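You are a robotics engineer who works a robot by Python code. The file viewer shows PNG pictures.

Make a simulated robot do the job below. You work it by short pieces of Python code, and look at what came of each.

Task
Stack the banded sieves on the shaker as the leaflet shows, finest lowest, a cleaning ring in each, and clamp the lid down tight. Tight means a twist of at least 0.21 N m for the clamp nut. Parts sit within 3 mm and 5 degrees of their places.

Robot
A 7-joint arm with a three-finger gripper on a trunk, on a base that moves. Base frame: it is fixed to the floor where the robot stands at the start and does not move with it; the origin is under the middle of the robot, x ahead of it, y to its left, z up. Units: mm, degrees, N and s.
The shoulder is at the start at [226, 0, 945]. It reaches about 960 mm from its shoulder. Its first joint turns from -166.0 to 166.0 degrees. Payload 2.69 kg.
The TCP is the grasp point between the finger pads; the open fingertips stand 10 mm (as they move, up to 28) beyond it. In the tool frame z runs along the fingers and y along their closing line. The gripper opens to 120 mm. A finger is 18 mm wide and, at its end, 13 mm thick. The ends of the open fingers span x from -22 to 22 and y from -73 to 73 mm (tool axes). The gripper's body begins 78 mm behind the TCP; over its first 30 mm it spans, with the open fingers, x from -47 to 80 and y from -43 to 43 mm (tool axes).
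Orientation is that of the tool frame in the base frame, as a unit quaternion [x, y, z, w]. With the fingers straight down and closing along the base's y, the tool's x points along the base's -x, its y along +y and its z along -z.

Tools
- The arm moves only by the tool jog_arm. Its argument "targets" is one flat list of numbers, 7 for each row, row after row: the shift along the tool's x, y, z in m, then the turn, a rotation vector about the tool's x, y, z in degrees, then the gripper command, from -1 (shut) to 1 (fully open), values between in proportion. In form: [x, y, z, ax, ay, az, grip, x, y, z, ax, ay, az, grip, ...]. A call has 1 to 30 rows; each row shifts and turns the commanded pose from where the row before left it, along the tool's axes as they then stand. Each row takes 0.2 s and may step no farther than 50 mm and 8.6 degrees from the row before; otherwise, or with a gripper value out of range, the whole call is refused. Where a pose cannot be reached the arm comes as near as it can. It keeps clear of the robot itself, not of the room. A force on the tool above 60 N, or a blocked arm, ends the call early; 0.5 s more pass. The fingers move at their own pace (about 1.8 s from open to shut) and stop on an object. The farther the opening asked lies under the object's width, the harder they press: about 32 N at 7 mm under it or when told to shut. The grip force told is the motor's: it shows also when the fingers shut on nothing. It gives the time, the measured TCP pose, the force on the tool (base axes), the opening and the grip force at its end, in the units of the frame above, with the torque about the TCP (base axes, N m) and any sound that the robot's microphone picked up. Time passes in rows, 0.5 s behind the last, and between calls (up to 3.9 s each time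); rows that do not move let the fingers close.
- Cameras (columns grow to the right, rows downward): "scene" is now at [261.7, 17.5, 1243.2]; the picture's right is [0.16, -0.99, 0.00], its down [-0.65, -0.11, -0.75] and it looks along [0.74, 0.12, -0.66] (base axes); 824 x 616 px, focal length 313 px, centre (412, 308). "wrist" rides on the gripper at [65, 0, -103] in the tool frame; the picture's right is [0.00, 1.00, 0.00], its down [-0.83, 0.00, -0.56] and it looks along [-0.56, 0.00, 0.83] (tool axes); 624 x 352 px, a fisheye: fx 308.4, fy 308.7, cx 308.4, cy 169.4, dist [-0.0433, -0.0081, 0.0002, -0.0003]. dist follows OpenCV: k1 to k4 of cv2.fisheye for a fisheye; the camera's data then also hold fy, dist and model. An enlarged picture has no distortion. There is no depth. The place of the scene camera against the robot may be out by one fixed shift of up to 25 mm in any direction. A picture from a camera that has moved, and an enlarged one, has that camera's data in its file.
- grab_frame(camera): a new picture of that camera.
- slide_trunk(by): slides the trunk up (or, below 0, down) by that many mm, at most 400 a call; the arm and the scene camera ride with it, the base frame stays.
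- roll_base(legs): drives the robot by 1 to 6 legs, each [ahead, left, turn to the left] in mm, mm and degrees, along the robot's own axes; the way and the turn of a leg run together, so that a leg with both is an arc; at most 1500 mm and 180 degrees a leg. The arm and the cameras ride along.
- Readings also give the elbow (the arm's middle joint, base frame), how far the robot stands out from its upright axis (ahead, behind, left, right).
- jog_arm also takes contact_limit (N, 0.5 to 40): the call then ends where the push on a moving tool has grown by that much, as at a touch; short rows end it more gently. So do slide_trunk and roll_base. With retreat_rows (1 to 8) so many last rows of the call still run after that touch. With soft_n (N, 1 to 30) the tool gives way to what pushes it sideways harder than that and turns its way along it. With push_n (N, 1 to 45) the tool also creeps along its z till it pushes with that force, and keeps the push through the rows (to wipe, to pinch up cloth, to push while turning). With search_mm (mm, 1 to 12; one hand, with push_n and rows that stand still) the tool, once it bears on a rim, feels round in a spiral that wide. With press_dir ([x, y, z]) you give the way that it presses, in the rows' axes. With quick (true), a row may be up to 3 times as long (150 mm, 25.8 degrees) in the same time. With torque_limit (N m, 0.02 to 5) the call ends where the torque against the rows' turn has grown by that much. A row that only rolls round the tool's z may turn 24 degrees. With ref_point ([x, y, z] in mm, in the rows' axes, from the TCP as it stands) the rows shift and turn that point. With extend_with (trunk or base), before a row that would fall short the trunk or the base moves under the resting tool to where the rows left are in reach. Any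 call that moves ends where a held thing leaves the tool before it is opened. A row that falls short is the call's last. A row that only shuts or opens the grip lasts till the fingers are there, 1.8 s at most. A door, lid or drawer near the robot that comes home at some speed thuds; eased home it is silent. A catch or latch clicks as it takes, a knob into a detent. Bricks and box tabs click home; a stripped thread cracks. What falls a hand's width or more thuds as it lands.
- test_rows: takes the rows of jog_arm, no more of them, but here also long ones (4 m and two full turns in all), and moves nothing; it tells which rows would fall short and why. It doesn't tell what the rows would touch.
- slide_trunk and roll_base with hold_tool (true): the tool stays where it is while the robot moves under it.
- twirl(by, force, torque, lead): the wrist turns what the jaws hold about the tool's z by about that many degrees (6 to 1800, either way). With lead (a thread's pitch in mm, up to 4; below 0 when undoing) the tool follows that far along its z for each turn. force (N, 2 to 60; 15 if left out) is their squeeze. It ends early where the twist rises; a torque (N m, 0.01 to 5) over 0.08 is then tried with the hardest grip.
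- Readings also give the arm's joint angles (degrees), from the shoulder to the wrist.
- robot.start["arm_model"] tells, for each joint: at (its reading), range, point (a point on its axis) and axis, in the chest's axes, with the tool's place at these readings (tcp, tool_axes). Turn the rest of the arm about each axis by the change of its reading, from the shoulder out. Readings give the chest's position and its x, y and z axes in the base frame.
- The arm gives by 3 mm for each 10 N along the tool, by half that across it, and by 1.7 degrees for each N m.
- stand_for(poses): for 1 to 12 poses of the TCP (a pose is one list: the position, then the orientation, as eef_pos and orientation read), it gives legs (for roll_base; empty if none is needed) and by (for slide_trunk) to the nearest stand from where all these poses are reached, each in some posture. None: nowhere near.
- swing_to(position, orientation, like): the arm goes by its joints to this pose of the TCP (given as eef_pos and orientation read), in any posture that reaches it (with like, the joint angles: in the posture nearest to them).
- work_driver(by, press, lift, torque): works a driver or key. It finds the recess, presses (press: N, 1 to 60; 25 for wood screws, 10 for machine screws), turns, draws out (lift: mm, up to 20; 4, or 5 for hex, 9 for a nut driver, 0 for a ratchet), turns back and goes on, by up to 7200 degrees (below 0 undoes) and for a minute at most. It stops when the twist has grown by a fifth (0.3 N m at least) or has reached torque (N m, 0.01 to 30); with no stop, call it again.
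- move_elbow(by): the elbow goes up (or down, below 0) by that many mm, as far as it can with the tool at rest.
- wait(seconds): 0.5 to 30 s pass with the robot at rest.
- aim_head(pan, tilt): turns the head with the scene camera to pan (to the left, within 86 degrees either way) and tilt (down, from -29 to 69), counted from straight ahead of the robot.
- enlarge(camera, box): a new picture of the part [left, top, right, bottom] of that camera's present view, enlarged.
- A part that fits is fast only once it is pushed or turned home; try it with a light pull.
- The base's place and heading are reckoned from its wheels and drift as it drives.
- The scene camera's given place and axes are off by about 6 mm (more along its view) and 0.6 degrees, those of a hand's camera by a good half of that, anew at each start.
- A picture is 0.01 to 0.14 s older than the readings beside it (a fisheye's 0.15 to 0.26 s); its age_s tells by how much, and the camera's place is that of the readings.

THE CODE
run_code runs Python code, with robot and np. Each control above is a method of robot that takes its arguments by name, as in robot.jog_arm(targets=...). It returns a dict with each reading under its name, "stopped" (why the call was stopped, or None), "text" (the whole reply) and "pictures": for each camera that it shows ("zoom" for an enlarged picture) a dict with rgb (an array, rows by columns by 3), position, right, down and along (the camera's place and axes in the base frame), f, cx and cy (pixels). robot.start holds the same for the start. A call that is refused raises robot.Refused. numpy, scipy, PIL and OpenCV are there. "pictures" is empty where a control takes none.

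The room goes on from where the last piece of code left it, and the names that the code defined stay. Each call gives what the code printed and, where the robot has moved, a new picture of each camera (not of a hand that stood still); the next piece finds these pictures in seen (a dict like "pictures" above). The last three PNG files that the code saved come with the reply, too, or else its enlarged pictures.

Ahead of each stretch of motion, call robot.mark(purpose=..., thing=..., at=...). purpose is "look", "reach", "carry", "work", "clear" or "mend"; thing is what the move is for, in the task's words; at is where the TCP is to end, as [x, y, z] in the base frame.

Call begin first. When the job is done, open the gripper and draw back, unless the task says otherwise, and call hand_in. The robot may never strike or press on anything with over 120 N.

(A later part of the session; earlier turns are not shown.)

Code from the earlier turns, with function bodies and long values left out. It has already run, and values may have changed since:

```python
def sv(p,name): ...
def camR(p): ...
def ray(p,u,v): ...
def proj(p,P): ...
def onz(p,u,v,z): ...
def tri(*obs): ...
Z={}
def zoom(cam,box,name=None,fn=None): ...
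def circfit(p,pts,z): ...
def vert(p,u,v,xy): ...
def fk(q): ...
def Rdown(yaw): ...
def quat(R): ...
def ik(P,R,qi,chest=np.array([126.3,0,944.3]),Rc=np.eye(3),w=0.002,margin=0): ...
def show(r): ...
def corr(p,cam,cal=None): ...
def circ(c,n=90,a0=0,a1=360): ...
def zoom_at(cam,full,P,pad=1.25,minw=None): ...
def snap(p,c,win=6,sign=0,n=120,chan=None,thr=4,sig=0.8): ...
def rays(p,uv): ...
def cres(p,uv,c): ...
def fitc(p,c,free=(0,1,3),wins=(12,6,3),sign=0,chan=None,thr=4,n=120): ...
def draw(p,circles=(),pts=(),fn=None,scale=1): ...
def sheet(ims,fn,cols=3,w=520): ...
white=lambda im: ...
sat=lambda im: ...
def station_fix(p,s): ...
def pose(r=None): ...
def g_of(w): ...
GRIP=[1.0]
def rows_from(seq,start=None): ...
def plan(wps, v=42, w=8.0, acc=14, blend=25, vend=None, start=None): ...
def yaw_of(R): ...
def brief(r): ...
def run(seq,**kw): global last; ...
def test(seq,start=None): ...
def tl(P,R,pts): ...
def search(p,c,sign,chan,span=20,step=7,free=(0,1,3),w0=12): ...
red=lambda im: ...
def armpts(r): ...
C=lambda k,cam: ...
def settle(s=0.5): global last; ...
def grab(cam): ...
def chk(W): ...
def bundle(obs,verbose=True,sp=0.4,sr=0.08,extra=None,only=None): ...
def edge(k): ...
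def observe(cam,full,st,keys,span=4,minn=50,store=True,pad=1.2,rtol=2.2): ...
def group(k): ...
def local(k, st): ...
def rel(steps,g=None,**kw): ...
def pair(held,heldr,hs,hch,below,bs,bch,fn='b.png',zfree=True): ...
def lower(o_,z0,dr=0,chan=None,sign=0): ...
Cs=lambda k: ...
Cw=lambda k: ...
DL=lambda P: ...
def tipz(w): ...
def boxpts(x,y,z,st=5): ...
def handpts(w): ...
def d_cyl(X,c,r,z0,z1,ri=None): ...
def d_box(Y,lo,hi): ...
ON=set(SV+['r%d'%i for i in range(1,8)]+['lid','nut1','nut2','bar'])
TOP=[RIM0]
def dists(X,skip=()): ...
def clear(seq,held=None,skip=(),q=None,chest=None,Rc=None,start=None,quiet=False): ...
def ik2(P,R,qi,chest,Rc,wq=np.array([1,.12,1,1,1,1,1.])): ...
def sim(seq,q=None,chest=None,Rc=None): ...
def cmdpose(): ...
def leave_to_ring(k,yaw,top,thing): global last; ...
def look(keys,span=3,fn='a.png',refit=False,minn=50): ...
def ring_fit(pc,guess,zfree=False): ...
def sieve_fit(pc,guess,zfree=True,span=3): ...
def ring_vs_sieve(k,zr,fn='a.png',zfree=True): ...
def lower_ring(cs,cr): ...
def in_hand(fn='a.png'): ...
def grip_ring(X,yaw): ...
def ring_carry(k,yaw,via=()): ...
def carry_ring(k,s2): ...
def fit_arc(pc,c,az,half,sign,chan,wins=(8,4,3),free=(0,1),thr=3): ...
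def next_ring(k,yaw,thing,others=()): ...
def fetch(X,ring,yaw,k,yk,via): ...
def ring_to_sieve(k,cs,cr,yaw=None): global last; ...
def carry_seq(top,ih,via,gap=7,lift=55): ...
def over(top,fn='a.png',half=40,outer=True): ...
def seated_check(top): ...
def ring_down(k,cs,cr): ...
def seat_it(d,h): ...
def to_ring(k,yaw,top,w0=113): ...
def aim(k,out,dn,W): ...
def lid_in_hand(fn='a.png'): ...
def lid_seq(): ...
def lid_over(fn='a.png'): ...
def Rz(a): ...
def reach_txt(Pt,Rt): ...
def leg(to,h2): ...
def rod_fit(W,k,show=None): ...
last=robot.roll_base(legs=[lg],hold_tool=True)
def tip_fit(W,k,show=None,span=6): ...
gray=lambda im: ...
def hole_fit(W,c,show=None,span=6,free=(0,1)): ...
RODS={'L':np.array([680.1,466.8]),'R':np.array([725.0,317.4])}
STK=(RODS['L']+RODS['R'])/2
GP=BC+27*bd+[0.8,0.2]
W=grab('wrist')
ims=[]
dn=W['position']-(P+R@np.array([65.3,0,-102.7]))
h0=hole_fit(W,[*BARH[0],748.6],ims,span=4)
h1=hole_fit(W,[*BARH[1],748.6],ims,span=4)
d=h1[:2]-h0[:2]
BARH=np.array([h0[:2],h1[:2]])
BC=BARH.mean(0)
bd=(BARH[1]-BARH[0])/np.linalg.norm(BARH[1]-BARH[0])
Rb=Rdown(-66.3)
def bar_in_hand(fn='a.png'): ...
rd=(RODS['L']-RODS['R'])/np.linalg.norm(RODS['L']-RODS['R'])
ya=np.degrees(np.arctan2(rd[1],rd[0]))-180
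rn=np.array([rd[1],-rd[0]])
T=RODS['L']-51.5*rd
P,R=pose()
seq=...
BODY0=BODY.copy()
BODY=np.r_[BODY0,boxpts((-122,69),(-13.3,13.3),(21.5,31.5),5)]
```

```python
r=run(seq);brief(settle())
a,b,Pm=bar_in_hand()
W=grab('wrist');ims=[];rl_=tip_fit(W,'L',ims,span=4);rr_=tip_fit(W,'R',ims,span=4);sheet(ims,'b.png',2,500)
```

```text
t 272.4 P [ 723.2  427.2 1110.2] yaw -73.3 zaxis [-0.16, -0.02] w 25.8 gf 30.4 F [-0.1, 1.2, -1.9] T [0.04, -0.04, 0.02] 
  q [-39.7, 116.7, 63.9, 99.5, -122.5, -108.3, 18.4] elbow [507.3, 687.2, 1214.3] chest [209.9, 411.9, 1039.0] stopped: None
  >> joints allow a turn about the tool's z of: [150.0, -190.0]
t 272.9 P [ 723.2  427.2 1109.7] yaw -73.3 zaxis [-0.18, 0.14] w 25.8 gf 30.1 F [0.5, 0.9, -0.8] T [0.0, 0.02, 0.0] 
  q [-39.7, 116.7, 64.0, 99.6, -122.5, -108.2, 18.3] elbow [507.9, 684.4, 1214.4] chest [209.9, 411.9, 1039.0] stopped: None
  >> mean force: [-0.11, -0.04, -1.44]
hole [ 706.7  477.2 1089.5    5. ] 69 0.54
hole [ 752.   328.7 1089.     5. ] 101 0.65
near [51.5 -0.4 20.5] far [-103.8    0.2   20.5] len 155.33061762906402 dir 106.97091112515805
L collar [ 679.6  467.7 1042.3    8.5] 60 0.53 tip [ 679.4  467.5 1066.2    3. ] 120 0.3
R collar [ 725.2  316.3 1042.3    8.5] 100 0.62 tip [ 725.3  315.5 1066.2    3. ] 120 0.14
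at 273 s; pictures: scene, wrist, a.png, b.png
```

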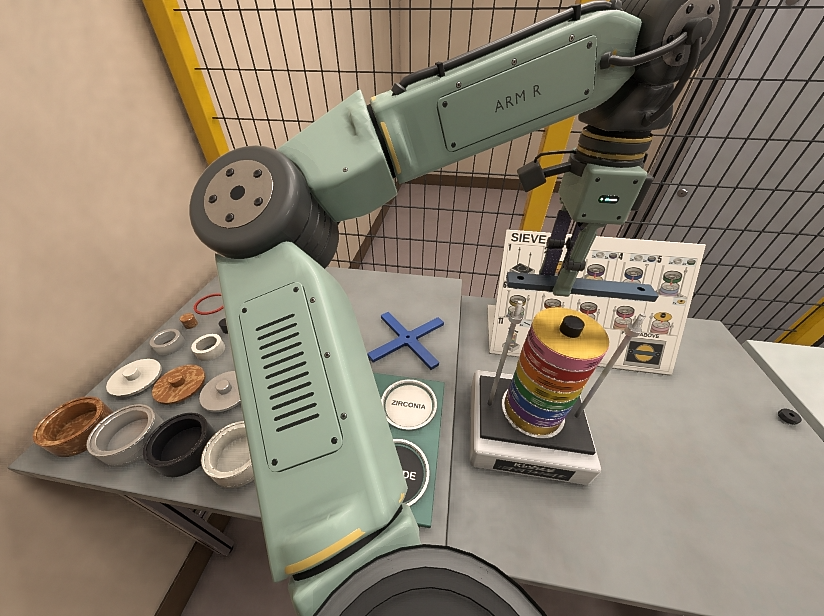

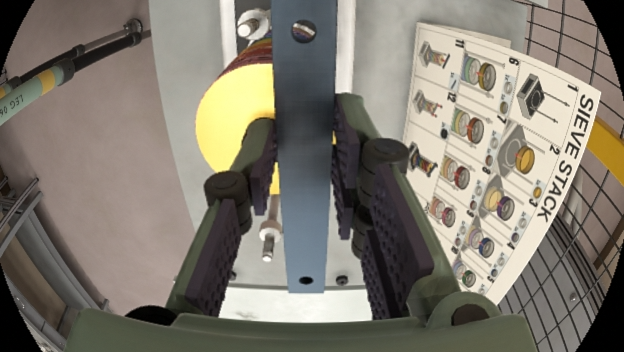

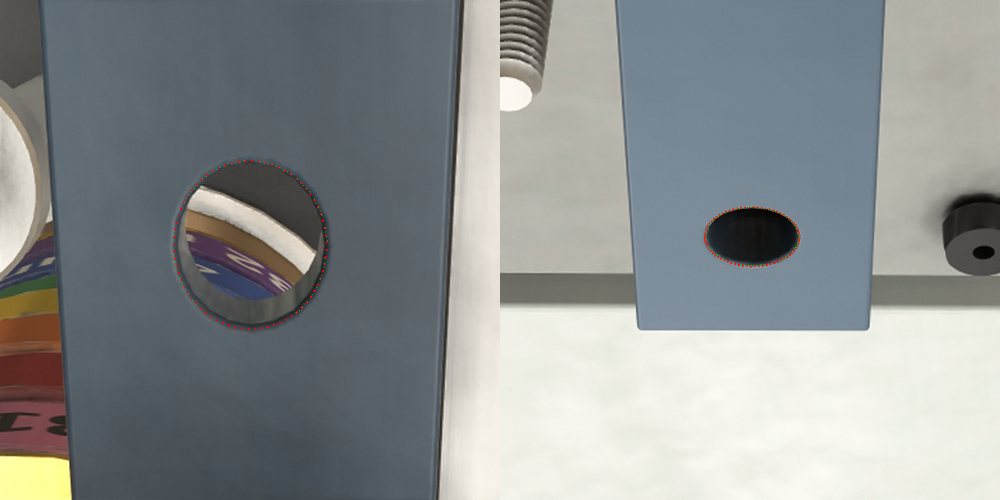

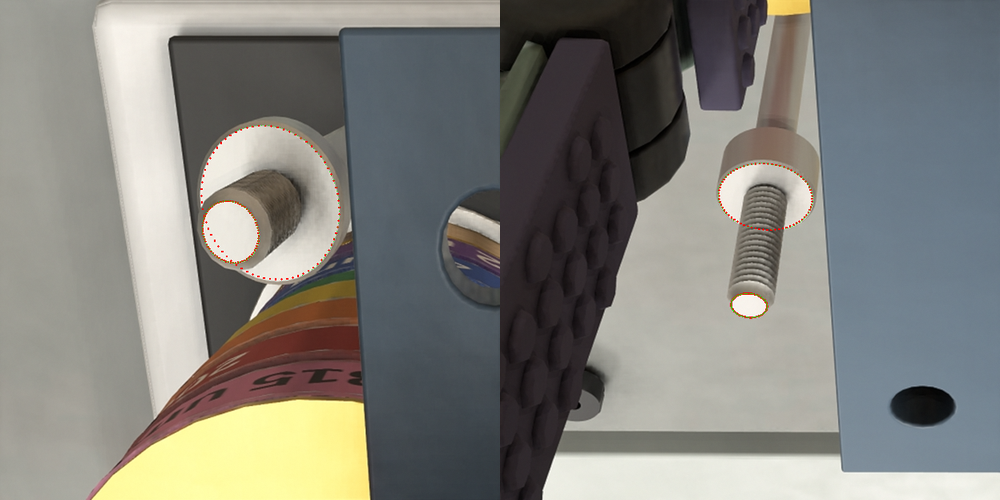

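```python
o=corr(W,'wrist')['position']
def scaled(p,q): s=156/np.linalg.norm((p-q)[:2]);return o+(p-o)*s,o+(q-o)*s
hn,hf=scaled(a[:3],b[:3]);tn,tf=scaled(rl_[1][:3],rr_[1][:3]);print(hn,hf,tn,tf)
ang=lambda p,q:np.degrees(np.arctan2(*(p-q)[[1,0]]))
dyaw=ang(tn,tf)-ang(hn,hf);sh=(tn+tf)/2-(hn+hf)/2;print(dyaw,sh)
P,R=pose()
seq=plan([(P+[sh[0],sh[1],-2],Rz(dyaw)@R,None,14),(P+[sh[0],sh[1],sh[2]+10+4.5],None,None,8)],blend=4)
r=run(seq);brief(settle())
a,b,Pm=bar_in_hand()
W=grab('wrist');p=zoom_at('wrist',W,circ([*a[:3],8]),minw=50);Z['hole']=p;sv(p,'a.png')
S=grab('scene');Z['sbar']=zoom_at('scene',S,np.r_[circ([*RODS['L'],1070,22]),circ([*RODS['R'],1070,22])],pad=.85);sv(Z['sbar'],'b.png')
```

```text
[ 706.7  477.2 1088.9] [ 752.2  328.  1088.4] [ 679.9  468.  1068.8] [ 725.   318.6 1068.8]
-0.1696594684878221 [-27.   -9.2 -19.9]
t 273.8 P [ 697.9  419.  1103.4] yaw -73.2 zaxis [-0.16, -0.02] w 25.8 gf 30.9 F [-0.4, 0.5, -1.5] T [0.05, -0.01, 0.03] 
  q [-41.6, 116.1, 61.7, 105.1, -124.2, -107.3, 14.3] elbow [497.6, 694.0, 1211.6] chest [209.9, 412.0, 1039.0] stopped: None
  >> joints allow a turn about the tool's z of: [160.0, -190.0]
t 274.3 P [ 697.8  418.3 1103.3] yaw -73.7 zaxis [-0.09, 0.07] w 25.8 gf 30.1 F [-0.2, -0.2, -1.9] T [0.02, 0.02, 0.02] 
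  q [-41.3, 116.1, 61.7, 104.9, -124.2, -107.4, 14.7] elbow [497.8, 691.1, 1210.3] chest [209.9, 411.9, 1039.0] stopped: None
  >> mean force: [-0.03, 0.46, -1.08]
hole [ 681.8  466.9 1081.7    5. ] 68 0.68
hole [ 726.1  318.  1081.4    5. ] 101 0.6
near [51.5 -0.6 20.5] far [-103.9    0.2   20.5] len 155.35600232790537 dir 106.54852543878627
at 274 s; pictures: scene, wrist, a.png, b.png
```

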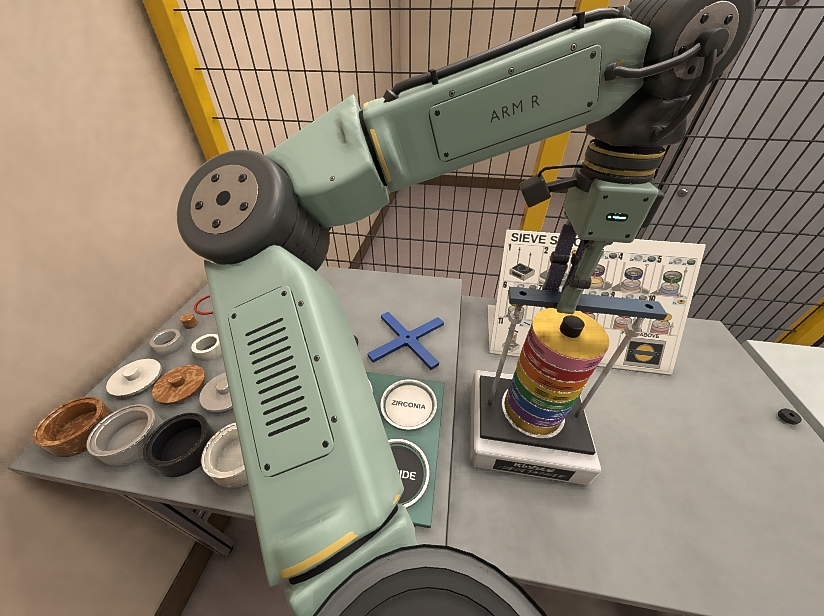

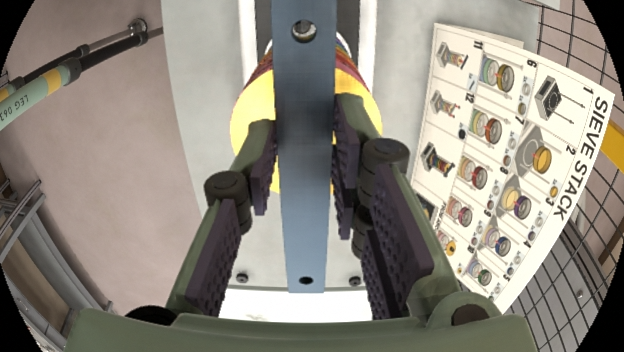

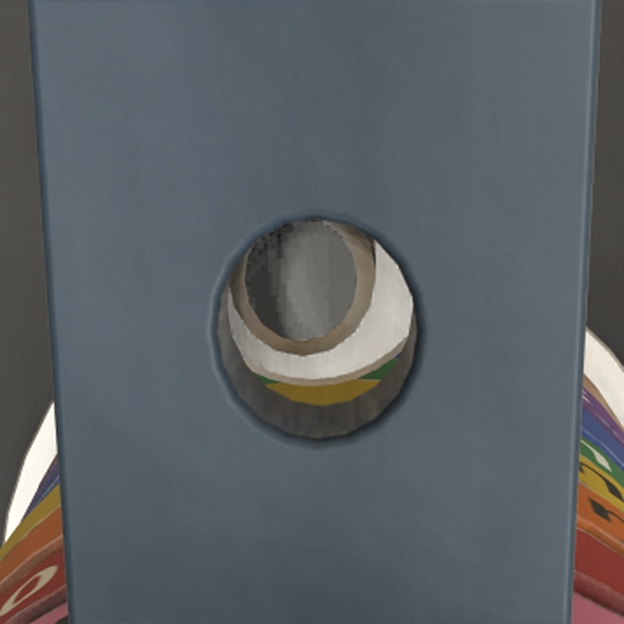

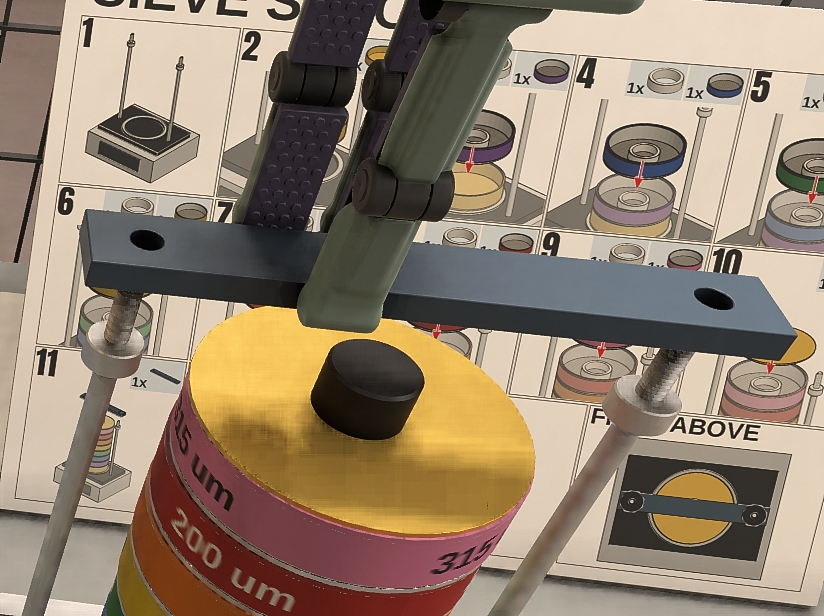

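```python
pc=corr(Z['hole'],'wrist');zb=a[2]-0.5
hc=circfit(pc,[(211,328),(422,328),(317,213),(317,447)],zb);print('hole',hc[:2])
for zt in(zb-13,zb-15):
    tc=circfit(pc,[(244,280),(356,278),(300,341),(262,326),(340,324)],zt);print('tip',tc[:2],tc[0]-hc[0],(np.r_[tc[0]-hc[0],0])@R)
pc=corr(Z['sbar'],'scene')
cl=[search(pc,[*RODS[k],1042.3,8.5],-1,white,span=4,step=2,w0=6,free=(0,1)) for k in'LR'];print([(c[0],len(c[1])) for c in cl])
hs=[search(pc,[*RODS[k],1080.5,5.0],1,lambda im:im[...,2],span=4,step=2,w0=6,free=(0,1)) for k in'LR'];print([(c[0],len(c[1])) for c in hs])
print('rods',ang(cl[0][0],cl[1][0]),np.linalg.norm(cl[0][0]-cl[1][0]),'holes',ang(hs[0][0],hs[1][0]),np.linalg.norm(hs[0][0]-hs[1][0]))
o2=pc['position']
def sc2(p,q): s=156/np.linalg.norm((p-q)[:2]);return o2+(p-o2)*s,o2+(q-o2)*s
A1,A2=sc2(cl[0][0][:3],cl[1][0][:3]);B1,B2=sc2(hs[0][0][:3],hs[1][0][:3]);print(A1-B1,A2-B2,A1,B1)
draw(pc,[c[0] for c in cl+hs],np.concatenate([c[1] for c in cl+hs]),'a.png',scale=2)
```

```text
hole (array([681.9, 466.9]), np.float64(5.110669114059248))
tip (array([680.6, 467.3]), np.float64(2.9619107867385353)) [-1.3  0.4] [ 0.8 -1.1  0. ]
tip (array([680.6, 467. ]), np.float64(3.005262693795483)) [-1.3  0.2] [ 0.5 -1.2  0. ]
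[(array([ 684.5,  465.4, 1042.3,    8.5]), 72), (array([ 730. ,  315.4, 1042.3,    8.5]), 58)]
[(array([ 686.3,  465. , 1080.5,    5. ]), 120), (array([ 730.1,  314.9, 1080.5,    5. ]), 120)]
rods 106.89885468179543 156.70852525018495 holes 106.2622753238914 156.32869369340676
[ -2.6   0.3 -37.4] [ -1.    0.8 -37.4] [ 682.9  465.3 1043.6] [ 685.5  465.  1081. ]
at 274 s; pictures: a.png
```

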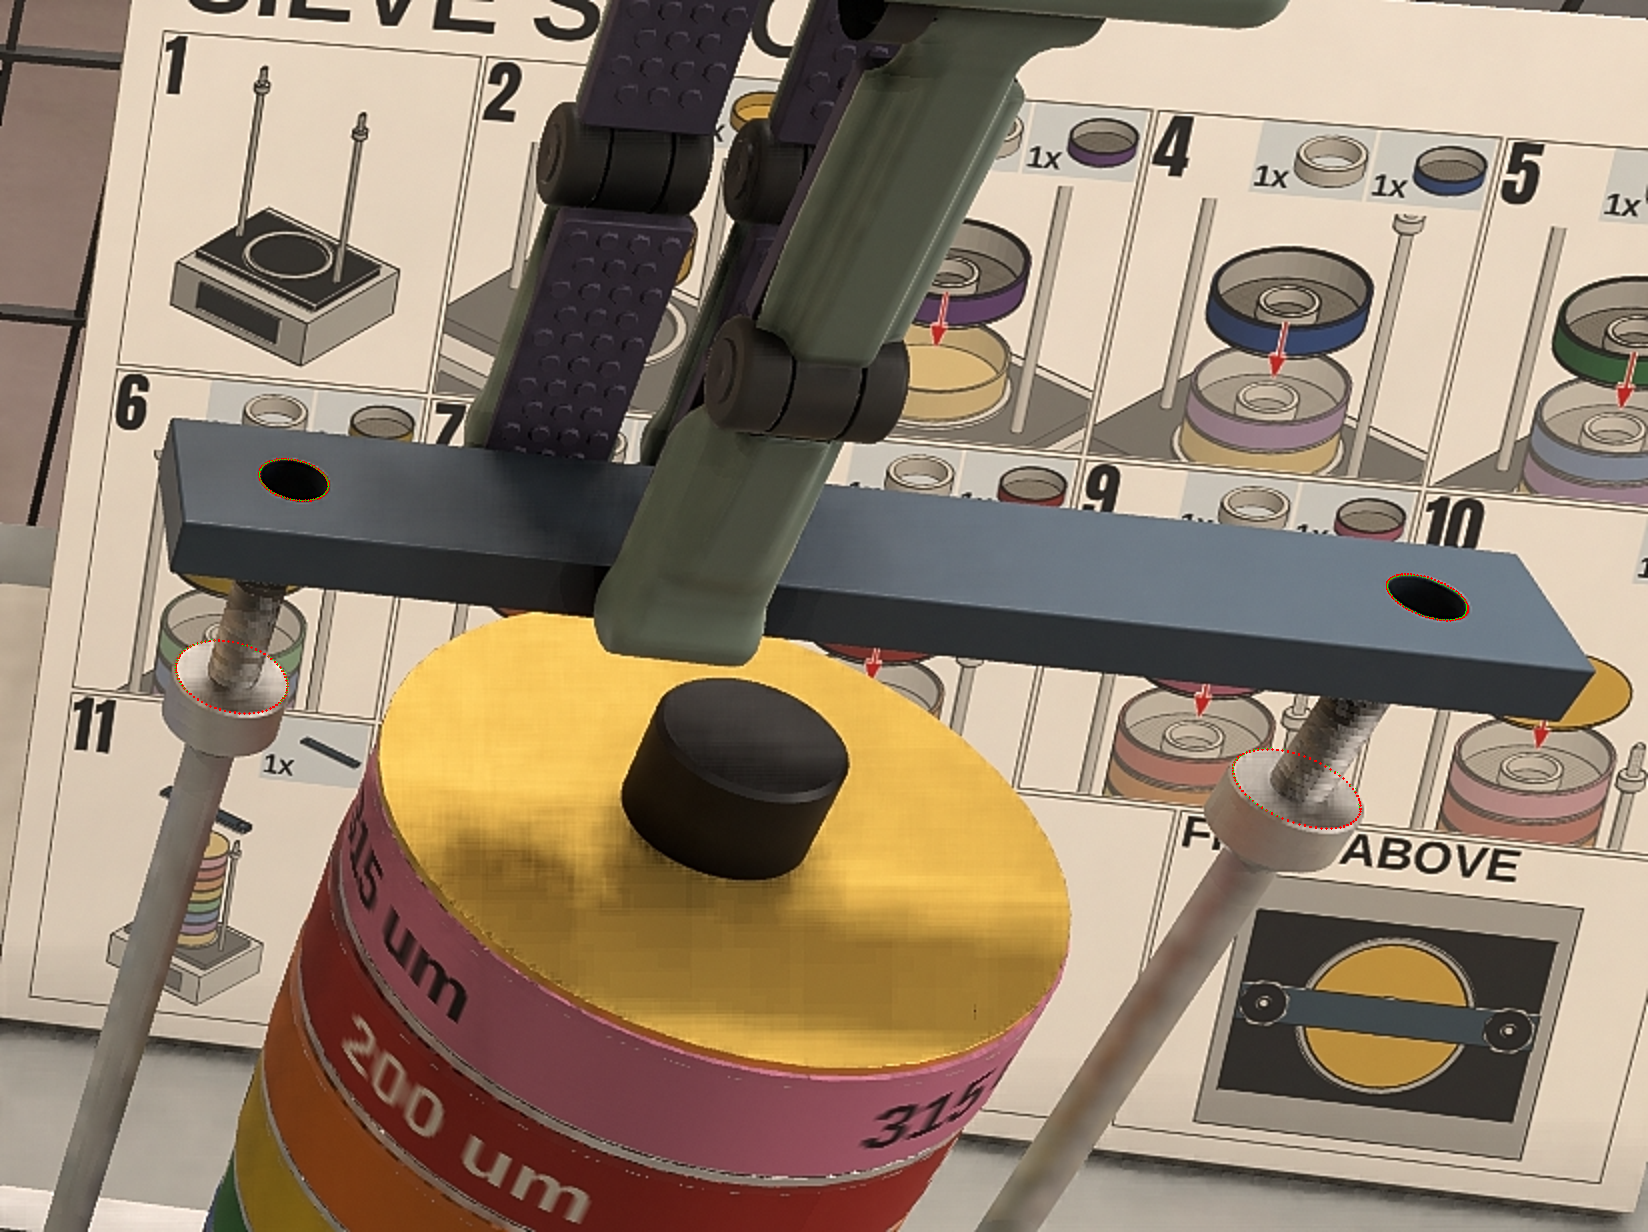

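```python
import inspect
print(pose(), cmdpose(), GRIP)
print(last['text'])
```

```text
(array([ 697.8,  418.3, 1103.3]), array([[-0.3,  1. , -0. ],
       [ 1. ,  0.3,  0. ],
       [ 0. , -0. , -1. ]])) (array([ 697.8,  418.3, 1103.3]), array([[-0.3,  1. , -0. ],
       [ 1. ,  0.3,  0. ],
       [ 0. , -0. , -1. ]])) [-0.7333333333333334]
time: 274.3
eef_pos: [697.8, 418.3, 1103.3]
orientation: [0.6, 0.8, 0.0, -0.001]
wrist_force: [-0.2, -0.2, -1.9]
mean force: [-0.03, 0.46, -1.08]
ft_torque: [0.02, 0.02, 0.02]
width: 25.8
grip_force: 30.1
joint angles: [-41.3, 116.1, 61.7, 104.9, -124.2, -107.4, 14.7]
elbow: [497.8, 691.1, 1210.3]
trunk travel left (down, up): [-615.0, -2.0]
robot x, y, heading: [87.7, 379.6, 16.5]
stands out: [640.0, 306.0, 306.0, 306.0]
chest position: [209.9, 411.9, 1039.0]
chest axes: [[0.9583, 0.2858, -0.0001], [-0.2858, 0.9583, 0.0], [0.0001, 0.0, 1.0]]
head pan, tilt: [9.4, 41.5]
at 274 s; pictures: none, as the robot has not moved
```

```python
np.set_printoptions(precision=3,suppress=True)
P,R=cmdpose()
print(yaw_of(R), R)
seq=plan([(P+np.array([-0.9,0.3,-1.5]),Rdown(yaw_of(R)+0.4),GRIP[0],10)])
print(len(seq), seq[-1])
print(np.array(rows_from(seq)).reshape(-1,7))
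import dis
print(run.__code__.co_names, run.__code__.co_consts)
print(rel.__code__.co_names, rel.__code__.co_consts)
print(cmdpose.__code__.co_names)
W=grab('wrist'); 
from PIL import Image
Image.fromarray(W['rgb']).save('w.png')
```

```text
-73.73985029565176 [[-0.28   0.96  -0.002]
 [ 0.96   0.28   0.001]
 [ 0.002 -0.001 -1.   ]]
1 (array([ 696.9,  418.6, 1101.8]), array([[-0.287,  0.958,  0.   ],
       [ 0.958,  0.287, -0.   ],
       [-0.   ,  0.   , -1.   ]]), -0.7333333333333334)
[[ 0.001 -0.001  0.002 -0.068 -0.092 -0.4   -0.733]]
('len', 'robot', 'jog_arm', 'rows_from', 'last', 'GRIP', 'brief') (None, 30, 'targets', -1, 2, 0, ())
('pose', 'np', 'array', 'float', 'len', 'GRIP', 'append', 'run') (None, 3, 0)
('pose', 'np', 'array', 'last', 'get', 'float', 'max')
at 274 s; pictures: w.png
```

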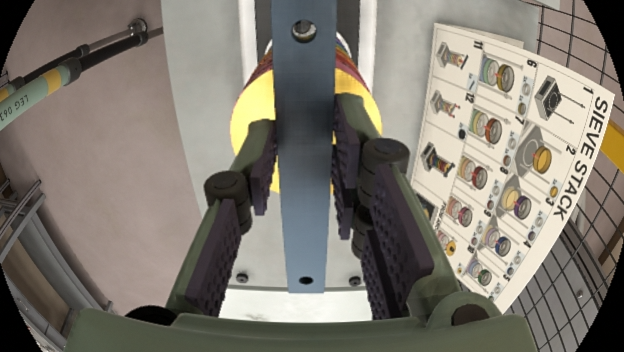

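```python
robot.mark(purpose='carry',thing='clamp bar',at=[697,418.6,1073])
P,R=pose()
def trow(d,yaw=0.0,g=None,R=None):
    R=pose()[1] if R is None else R
    v=R.T@np.array(d,float)/1000
    return [v[0],v[1],v[2],0,0,-yaw,GRIP[0] if g is None else g]
rows=trow([-0.8,0.25,-1.0],0.4)+trow([0,0,-2])+trow([0,0,-2])+trow([0,0,-2])+trow([0,0,-2])
last=robot.jog_arm(targets=rows,contact_limit=5)
print(last['text'])
```

```text
time: 275.8
eef_pos: [695.8, 420.0, 1093.2]
orientation: [0.596, 0.803, -0.003, 0.002]
wrist_force: [0.3, -0.3, -1.5]
ft_torque: [-0.02, 0.03, -0.02]
width: 25.8
grip_force: 30.4
joint angles: [-42.4, 115.7, 62.3, 106.5, -124.0, -105.8, 14.3]
elbow: [494.5, 697.1, 1210.7]
joints allow a turn about the tool's z of: [160.0, -190.0]
trunk travel left (down, up): [-615.0, -2.0]
robot x, y, heading: [87.7, 379.6, 16.5]
stands out: [639.0, 306.0, 306.0, 306.0]
chest position: [209.9, 411.9, 1038.6]
chest axes: [[0.9583, 0.2858, -0.0001], [-0.2858, 0.9583, 0.0], [0.0001, 0.0, 1.0]]
head pan, tilt: [9.4, 41.5]
at 276 s; pictures: scene, wrist
```

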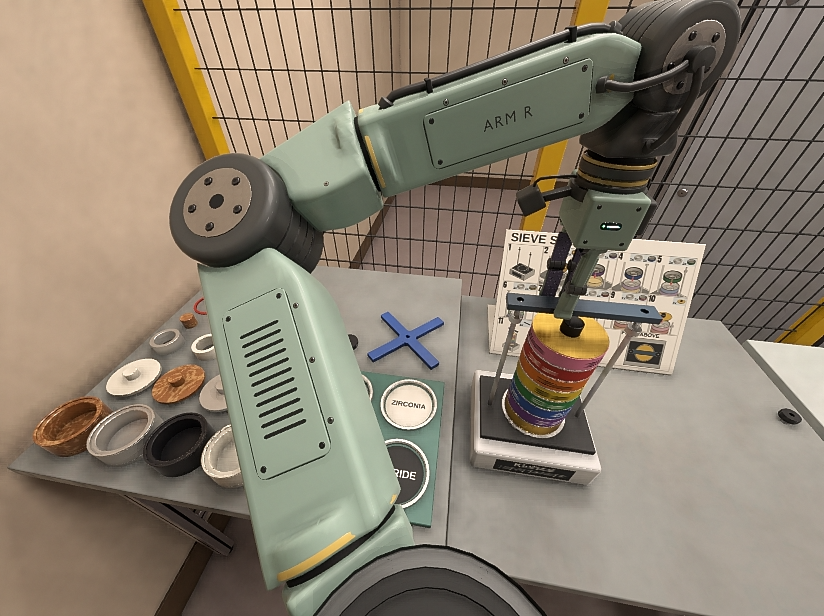

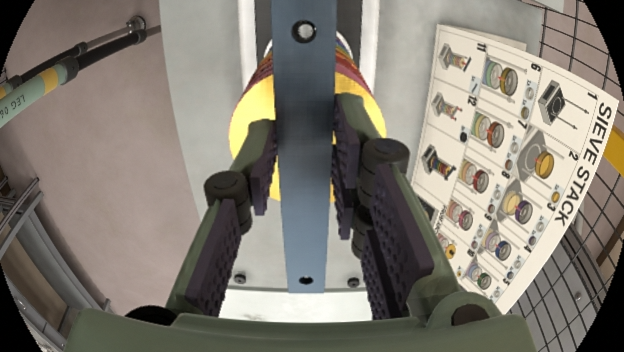

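```python
r=robot.enlarge(camera='scene',box=[490,270,680,370]); Image.fromarray(r['pictures']['zoom']['rgb']).save('a.png')
r=robot.enlarge(camera='wrist',box=[270,5,340,55]); Image.fromarray(r['pictures']['zoom']['rgb']).save('b.png')
r=robot.enlarge(camera='wrist',box=[270,255,340,305]); Image.fromarray(r['pictures']['zoom']['rgb']).save('c.png')
```

```text
at 276 s; pictures: a.png, b.png, c.png
```

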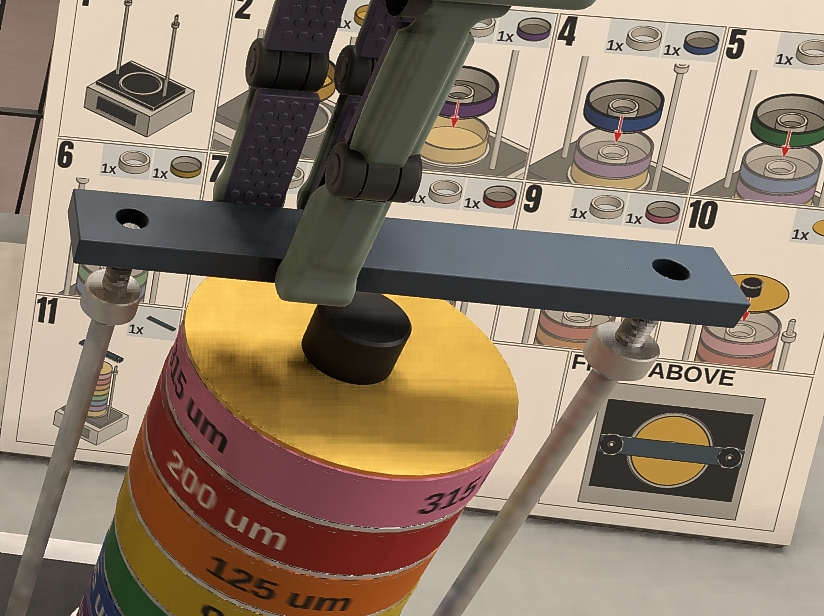

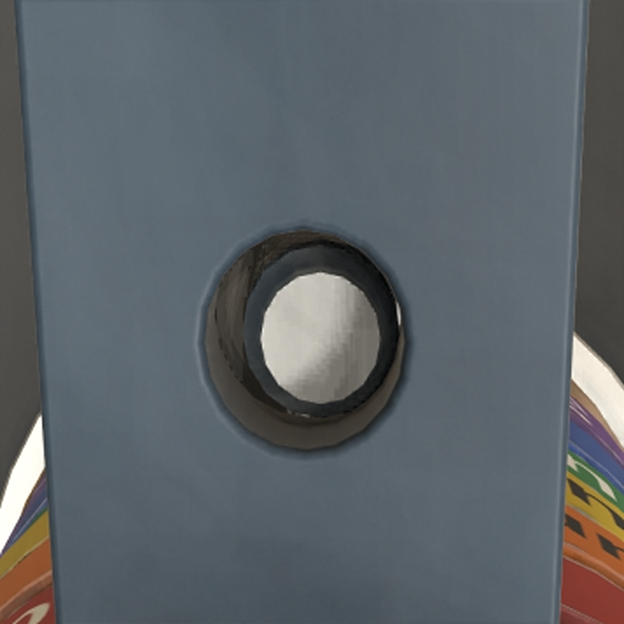

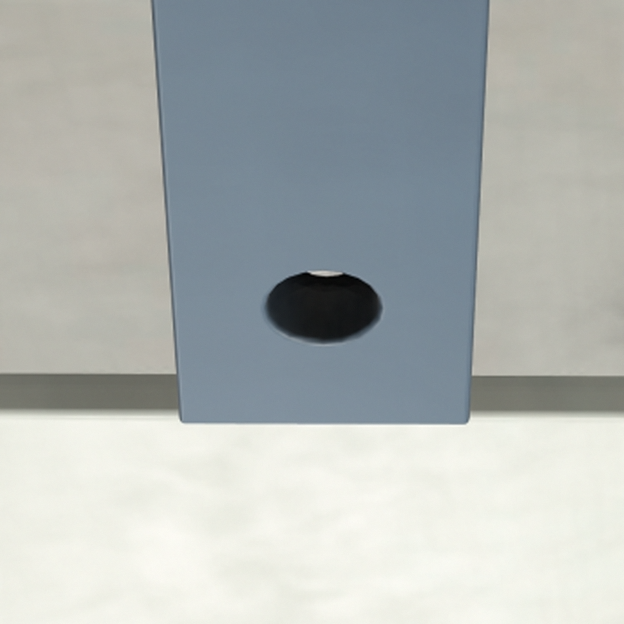

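```python
rows=[0,0.0003,0.004,0,0,0,GRIP[0]]+[0,0,0.005,0,0,0,GRIP[0]]*2+[0,0,0.003,0,0,0,GRIP[0]]+[0,0,0.0015,0,0,0,GRIP[0]]*5
last=robot.jog_arm(targets=rows,contact_limit=5)
print(last['text'])
r=robot.enlarge(camera='scene',box=[485,280,675,380]); Image.fromarray(r['pictures']['zoom']['rgb']).save('a.png')
```

```text
time: 278.0
eef_pos: [696.4, 419.9, 1075.5]
orientation: [0.597, 0.802, -0.003, 0.002]
wrist_force: [-0.4, 0.3, -2.0]
ft_torque: [0.04, 0.04, -0.01]
width: 25.8
grip_force: 30.3
joint angles: [-42.6, 114.1, 63.3, 108.7, -122.6, -104.6, 13.5]
elbow: [497.7, 703.7, 1198.4]
joints allow a turn about the tool's z of: [160.0, -190.0]
trunk travel left (down, up): [-615.0, -2.0]
robot x, y, heading: [87.7, 379.6, 16.5]
stands out: [639.0, 306.0, 306.0, 306.0]
chest position: [209.9, 411.9, 1038.6]
chest axes: [[0.9583, 0.2858, -0.0001], [-0.2858, 0.9583, 0.0], [0.0001, 0.0, 1.0]]
head pan, tilt: [9.4, 41.5]
stopped in row 8: the force on the tool changed by as much as was asked; the commanded pose now lies on the row's line, as far along as the tool got
at 278 s; pictures: scene, wrist, a.png
```

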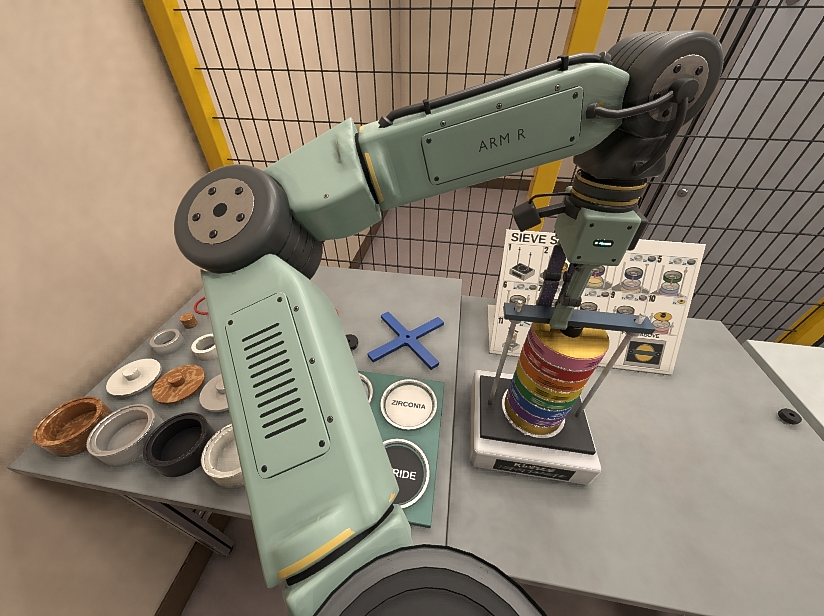

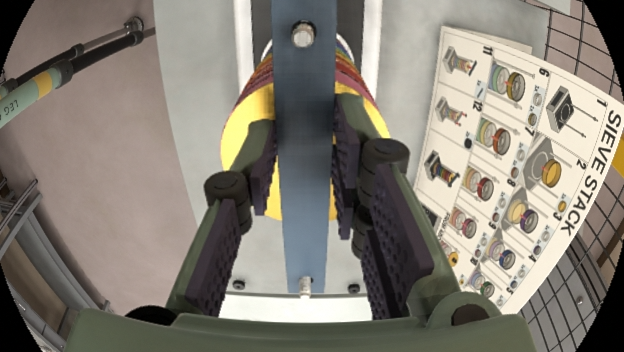

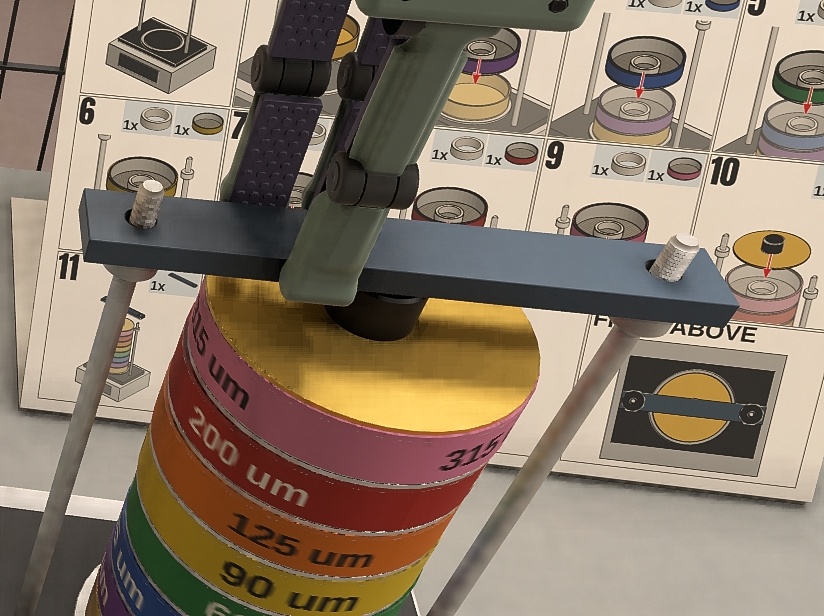

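```python
print([k for k in Z.keys()][-80:])
ims=[Image.fromarray(Z[k]['rgb']).resize((400,int(400*Z[k]['rgb'].shape[0]/Z[k]['rgb'].shape[1]))) for k in ['wnut1a','wnut2a','wnut2b','snut1','snut2']]
S=Image.new('RGB',(1200,800))
for i,im in enumerate(ims): S.paste(im,((i%3)*400,(i//3)*400))
S.save('a.png')
r=robot.enlarge(camera='scene',box=[759,393,819,438]); Image.fromarray(r['pictures']['zoom']['rgb']).save('b.png'); Z['snut2C']=r['pictures']['zoom']
r=robot.enlarge(camera='wrist',box=[410,110,490,200]); Image.fromarray(r['pictures']['zoom']['rgb']).rotate(90,expand=True).save('c.png')
```

```text
['shk', 'rods', 'nutring', 'w0shk', 'w0rings', 'grip0', 'w1seat', 'w1bar', 's1seat', 's1orange', 'w1purple', 's1lid', 's1rodL', 'w1rodL', 's1rodR', 'w1rodR', 's1nut1', 's1nut2', 's1pan', 's1bar', 'hand2', 'hand2b', 'w2pan', 'w3pan', 'w5pan', 's7', 'w7', 'cur', 'wnut2a', 'wpinka', 'wnut2b', 'wlid_a', 'wrodR_a', 'wnut1a', 'wlid_b', 'slid', 'snut1', 'snut2', 'stop', 'wrodR_b', 'wbar_b', 'hole', 'sbar']
at 278 s; pictures: a.png, b.png, c.png
```

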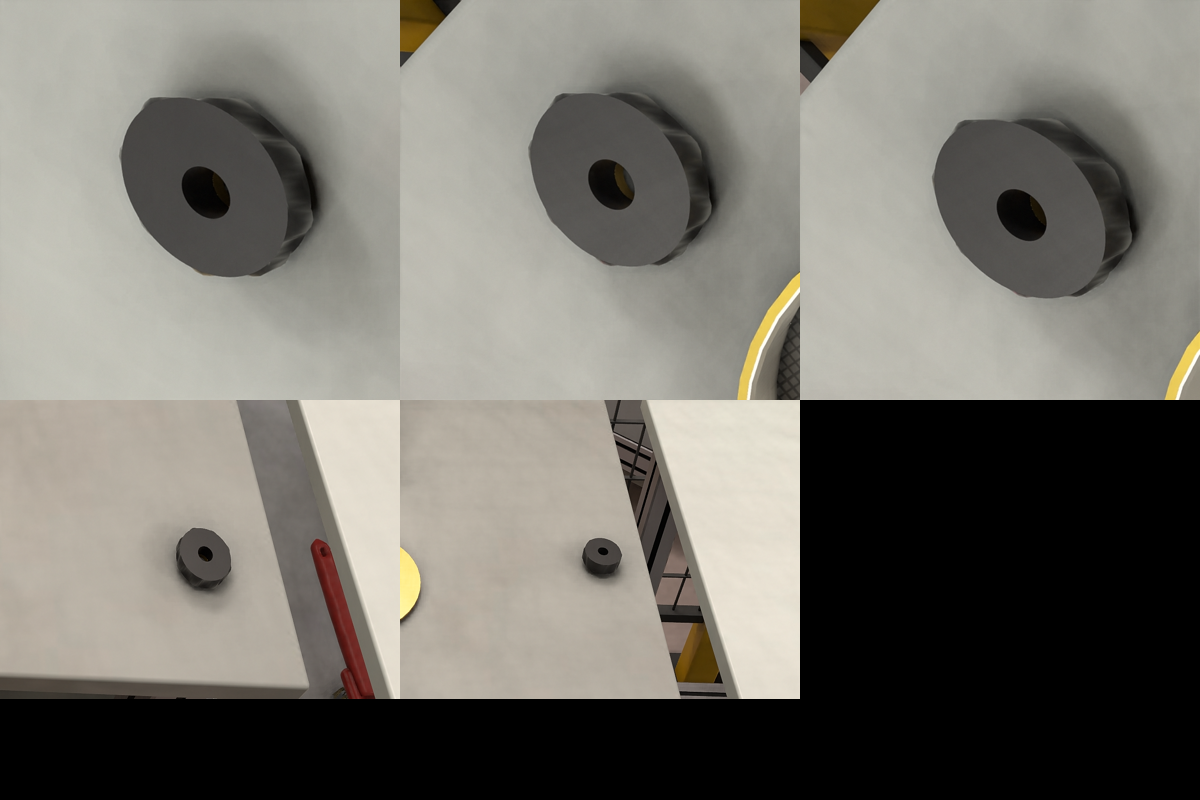

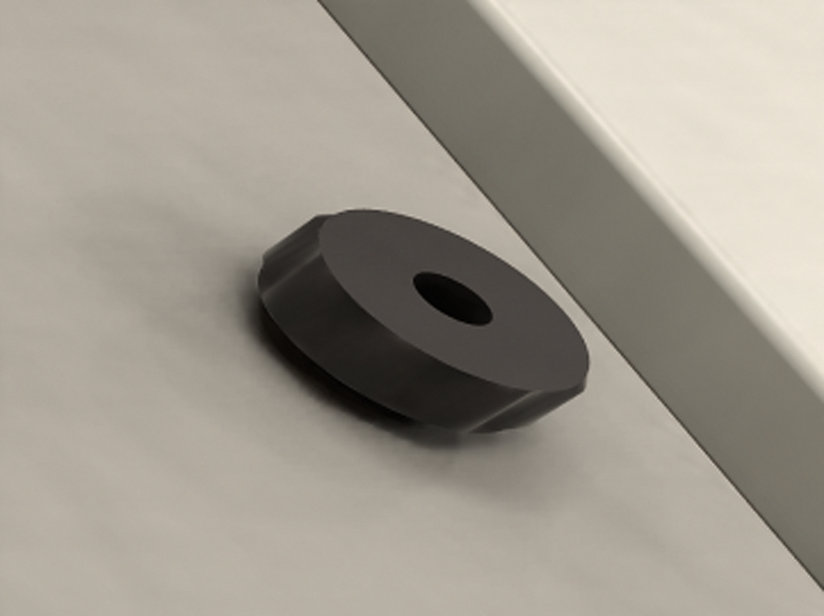

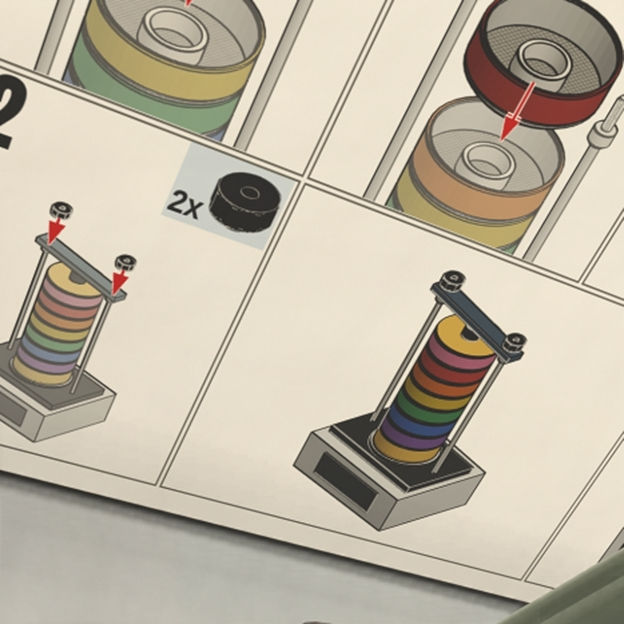

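```python
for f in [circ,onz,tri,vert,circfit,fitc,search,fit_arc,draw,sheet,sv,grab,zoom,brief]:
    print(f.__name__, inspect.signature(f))
c=corr(Z['snut2C'],'scene')
print(type(c), c.keys() if isinstance(c,dict) else None)
for z in [752,754,756]:
    pts=[onz(c,u,v,z) if len(inspect.signature(onz).parameters)>=4 else onz(c,(u,v),z) for u,v in [(453,298),(320,238),(365,209),(450,228),(540,282),(590,358),(560,390),(500,386),(420,354),(350,298)]]
    pts=np.array(pts); print(z,pts[0], np.linalg.norm(pts[1:,:2]-pts[0,:2],axis=1))
```

```text
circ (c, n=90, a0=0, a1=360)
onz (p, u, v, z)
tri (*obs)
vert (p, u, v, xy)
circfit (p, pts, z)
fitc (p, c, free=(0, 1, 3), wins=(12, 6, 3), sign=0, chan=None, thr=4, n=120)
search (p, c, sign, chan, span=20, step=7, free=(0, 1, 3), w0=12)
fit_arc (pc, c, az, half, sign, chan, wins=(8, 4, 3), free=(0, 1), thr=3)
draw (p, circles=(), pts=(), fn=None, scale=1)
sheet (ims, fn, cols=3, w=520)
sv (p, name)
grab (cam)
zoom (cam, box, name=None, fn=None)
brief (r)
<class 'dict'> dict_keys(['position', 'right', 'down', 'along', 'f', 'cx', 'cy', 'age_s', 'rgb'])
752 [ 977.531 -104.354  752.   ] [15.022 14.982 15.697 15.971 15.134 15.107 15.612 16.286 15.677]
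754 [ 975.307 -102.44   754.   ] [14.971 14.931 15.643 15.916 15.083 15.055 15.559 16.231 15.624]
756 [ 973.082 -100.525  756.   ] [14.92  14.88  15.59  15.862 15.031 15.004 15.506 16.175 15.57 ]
at 278 s; pictures: none, as the robot has not moved
```

```python
print(RODS,STK,ON,TOP)
BODYbar=BODY; BODY=BODY0
def stand(bxy,h):
    Rc=Rz(h); return np.array([bxy[0],bxy[1],0])+Rc@np.array([126.3,-4.0,1038.6]),Rc
P,R=pose()
b0=np.array([87.7,379.6,0]); h0=16.55
bxy=(185,-140); h=25
ch,Rc=stand(bxy,h)
P1=np.array([P[0],P[1],1122.]); 
P1n=np.array([bxy[0],bxy[1],0])+Rz(h-h0)@(P1-b0); R1n=Rz(h-h0)@R
print(P1n,yaw_of(R1n))
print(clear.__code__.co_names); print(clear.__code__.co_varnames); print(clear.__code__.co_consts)
n1=np.array([700,-175,769.]); n2=np.array([975,-100,769.])
g=g_of(55)
L=np.array([680,467.3,1106]); Rr=np.array([725,318,1106])
wps=[(n1+[0,0,70],Rdown(-10),g,42),(n1,Rdown(-10),g,20),(n1+[0,0,150],Rdown(0),g,42),(np.array([700,50,1080.]),Rdown(60),g,42),(np.array([660,250,1125.]),Rdown(110),g,42),(L,Rdown(150),g,42)]
seq=plan(wps,start=(P1n,R1n))
out=clear(seq,q=np.array(last['joint angles']),chest=ch,Rc=Rc,start=(P1n,R1n))
print(out if not isinstance(out,(list,tuple)) else len(out))
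```

```text
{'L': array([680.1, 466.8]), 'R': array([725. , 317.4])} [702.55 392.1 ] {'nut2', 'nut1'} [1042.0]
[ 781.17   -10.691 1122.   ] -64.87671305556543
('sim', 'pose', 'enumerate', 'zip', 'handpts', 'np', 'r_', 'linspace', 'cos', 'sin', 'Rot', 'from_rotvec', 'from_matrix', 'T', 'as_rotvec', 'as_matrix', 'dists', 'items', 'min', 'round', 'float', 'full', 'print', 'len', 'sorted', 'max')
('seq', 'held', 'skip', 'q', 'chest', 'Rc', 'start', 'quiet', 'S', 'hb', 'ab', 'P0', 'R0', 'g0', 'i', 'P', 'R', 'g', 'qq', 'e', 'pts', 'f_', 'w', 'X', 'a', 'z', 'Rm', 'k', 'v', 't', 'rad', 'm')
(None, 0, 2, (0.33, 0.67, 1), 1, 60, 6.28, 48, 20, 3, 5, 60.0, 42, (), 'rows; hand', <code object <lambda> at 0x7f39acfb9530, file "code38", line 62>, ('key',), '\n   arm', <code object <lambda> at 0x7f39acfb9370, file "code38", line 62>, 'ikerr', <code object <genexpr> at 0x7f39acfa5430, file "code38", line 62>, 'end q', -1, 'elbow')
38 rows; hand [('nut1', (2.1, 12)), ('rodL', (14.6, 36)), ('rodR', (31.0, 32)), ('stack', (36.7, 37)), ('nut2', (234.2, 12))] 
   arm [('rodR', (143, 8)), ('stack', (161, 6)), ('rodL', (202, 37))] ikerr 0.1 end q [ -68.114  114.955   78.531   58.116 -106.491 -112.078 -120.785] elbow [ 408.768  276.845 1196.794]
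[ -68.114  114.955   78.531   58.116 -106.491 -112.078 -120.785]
at 278 s; pictures: none, as the robot has not moved
```

```python
robot.mark(purpose='clear',thing='clamp bar',at=[696,420,1125])
g=g_of(54)
rows=[0,0,0.001,0,0,0,GRIP[0]]+[0,0,0,0,0,0,g]+[0,0,-0.008,0,0,0,g]+[0,0,-0.018,0,0,0,g]+[0,0,-0.018,0,0,0,g]+[0,0,-0.007,0,0,0,g]
print(robot.test_rows(targets=rows)['text'])
last=robot.jog_arm(targets=rows); GRIP[0]=g
print(last['text'])
r=robot.enlarge(camera='scene',box=[485,280,675,380]); Image.fromarray(r['pictures']['zoom']['rgb']).save('a.png'); Z['sbar_on']=r['pictures']['zoom']
```

```text
every row is in reach
time: 279.8
eef_pos: [696.6, 418.7, 1128.1]
orientation: [0.597, 0.802, -0.003, 0.003]
wrist_force: [0.5, 0.5, -0.3]
ft_torque: [-0.01, -0.02, 0.01]
width: 53.6
grip_force: 0.1
joint angles: [-41.3, 117.8, 59.9, 102.0, -125.8, -109.2, 15.1]
elbow: [497.8, 687.8, 1223.3]
joints allow a turn about the tool's z of: [160.0, -190.0]
trunk travel left (down, up): [-615.0, -2.0]
robot x, y, heading: [87.7, 379.6, 16.5]
stands out: [641.0, 306.0, 306.0, 306.0]
chest position: [209.7, 411.9, 1039.1]
chest axes: [[0.9583, 0.2858, 0.0001], [-0.2858, 0.9583, -0.0001], [-0.0001, 0.0, 1.0]]
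head pan, tilt: [9.4, 41.5]
at 280 s; pictures: scene, wrist, a.png
```

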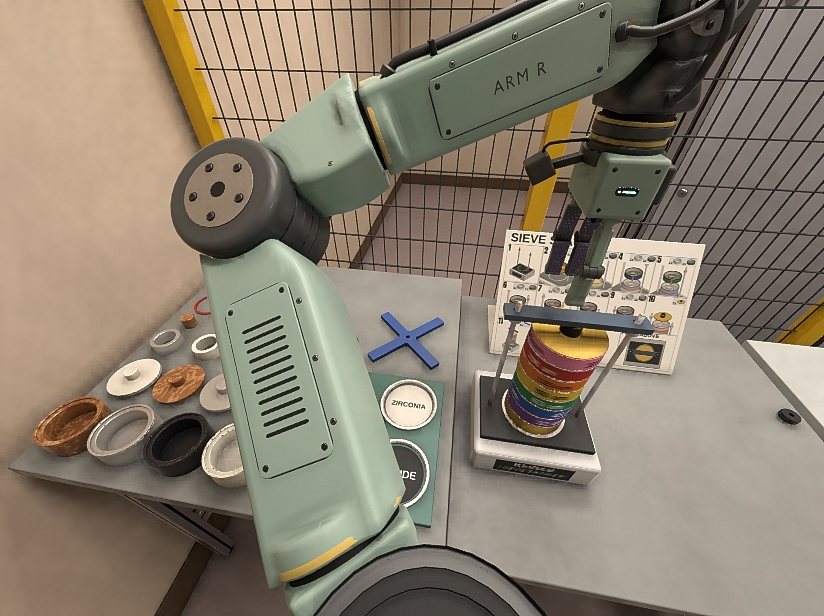

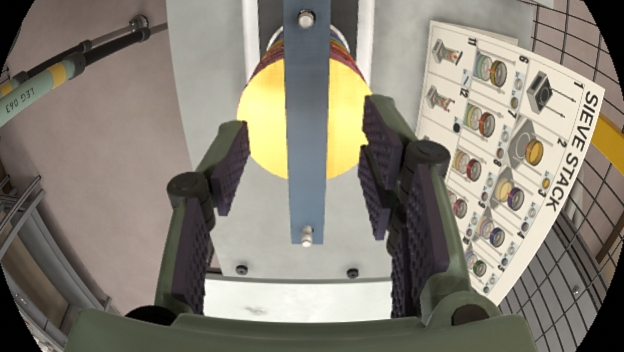

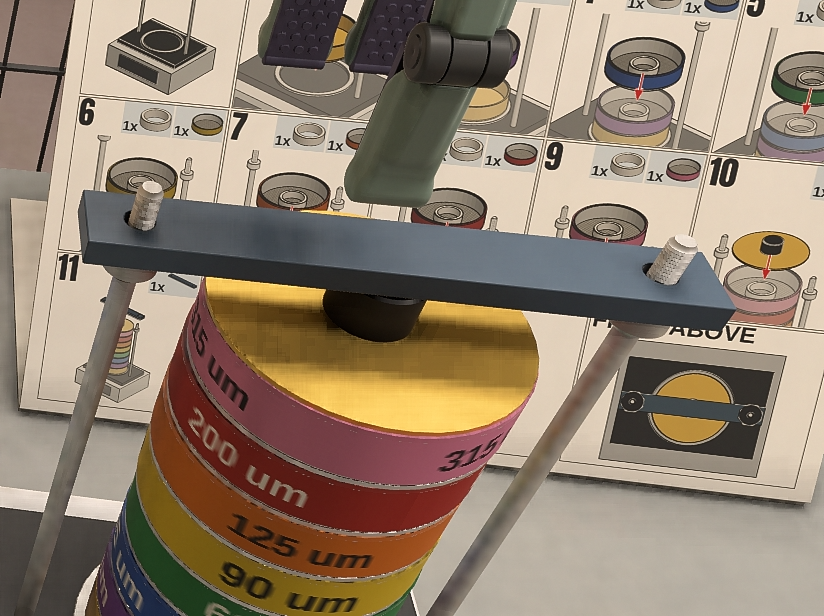

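```python
Z['wtipL_C']=robot.enlarge(camera='wrist',box=[277,0,337,45])['pictures']['zoom']
Z['wtipR_C']=robot.enlarge(camera='wrist',box=[277,210,337,260])['pictures']['zoom']
lg=leg((185,-140),25); print(lg)
robot.mark(purpose='reach',thing='clamp nut',at=[781,-11,1128])
last=robot.roll_base(legs=[list(map(float,lg))] if np.ndim(lg)==1 else lg)
print(last['text'])
```

```text
[-93.06285775316518, -517.1619234967013, 8.5]
time: 284.6
eef_pos: [783.9, -9.7, 1128.2]
orientation: [0.535, 0.845, -0.002, 0.003]
wrist_force: [-0.6, -0.1, -0.5]
ft_torque: [-0.01, -0.02, 0.03]
width: 53.6
grip_force: 0.0
joint angles: [-41.2, 117.8, 60.0, 102.0, -125.8, -109.2, 15.0]
elbow: [545.8, 230.5, 1222.5]
trunk travel left (down, up): [-616.0, -2.0]
robot x, y, heading: [187.5, -138.2, 25.1]
stands out: [641.0, 306.0, 306.0, 306.0]
chest position: [302.2, -87.5, 1038.7]
chest axes: [[0.905, 0.4255, 0.0001], [-0.4255, 0.905, 0.0001], [0.0, -0.0002, 1.0]]
head pan, tilt: [9.4, 41.5]
at 285 s; pictures: scene, wrist, 581_zoom.png, 582_zoom.png
```

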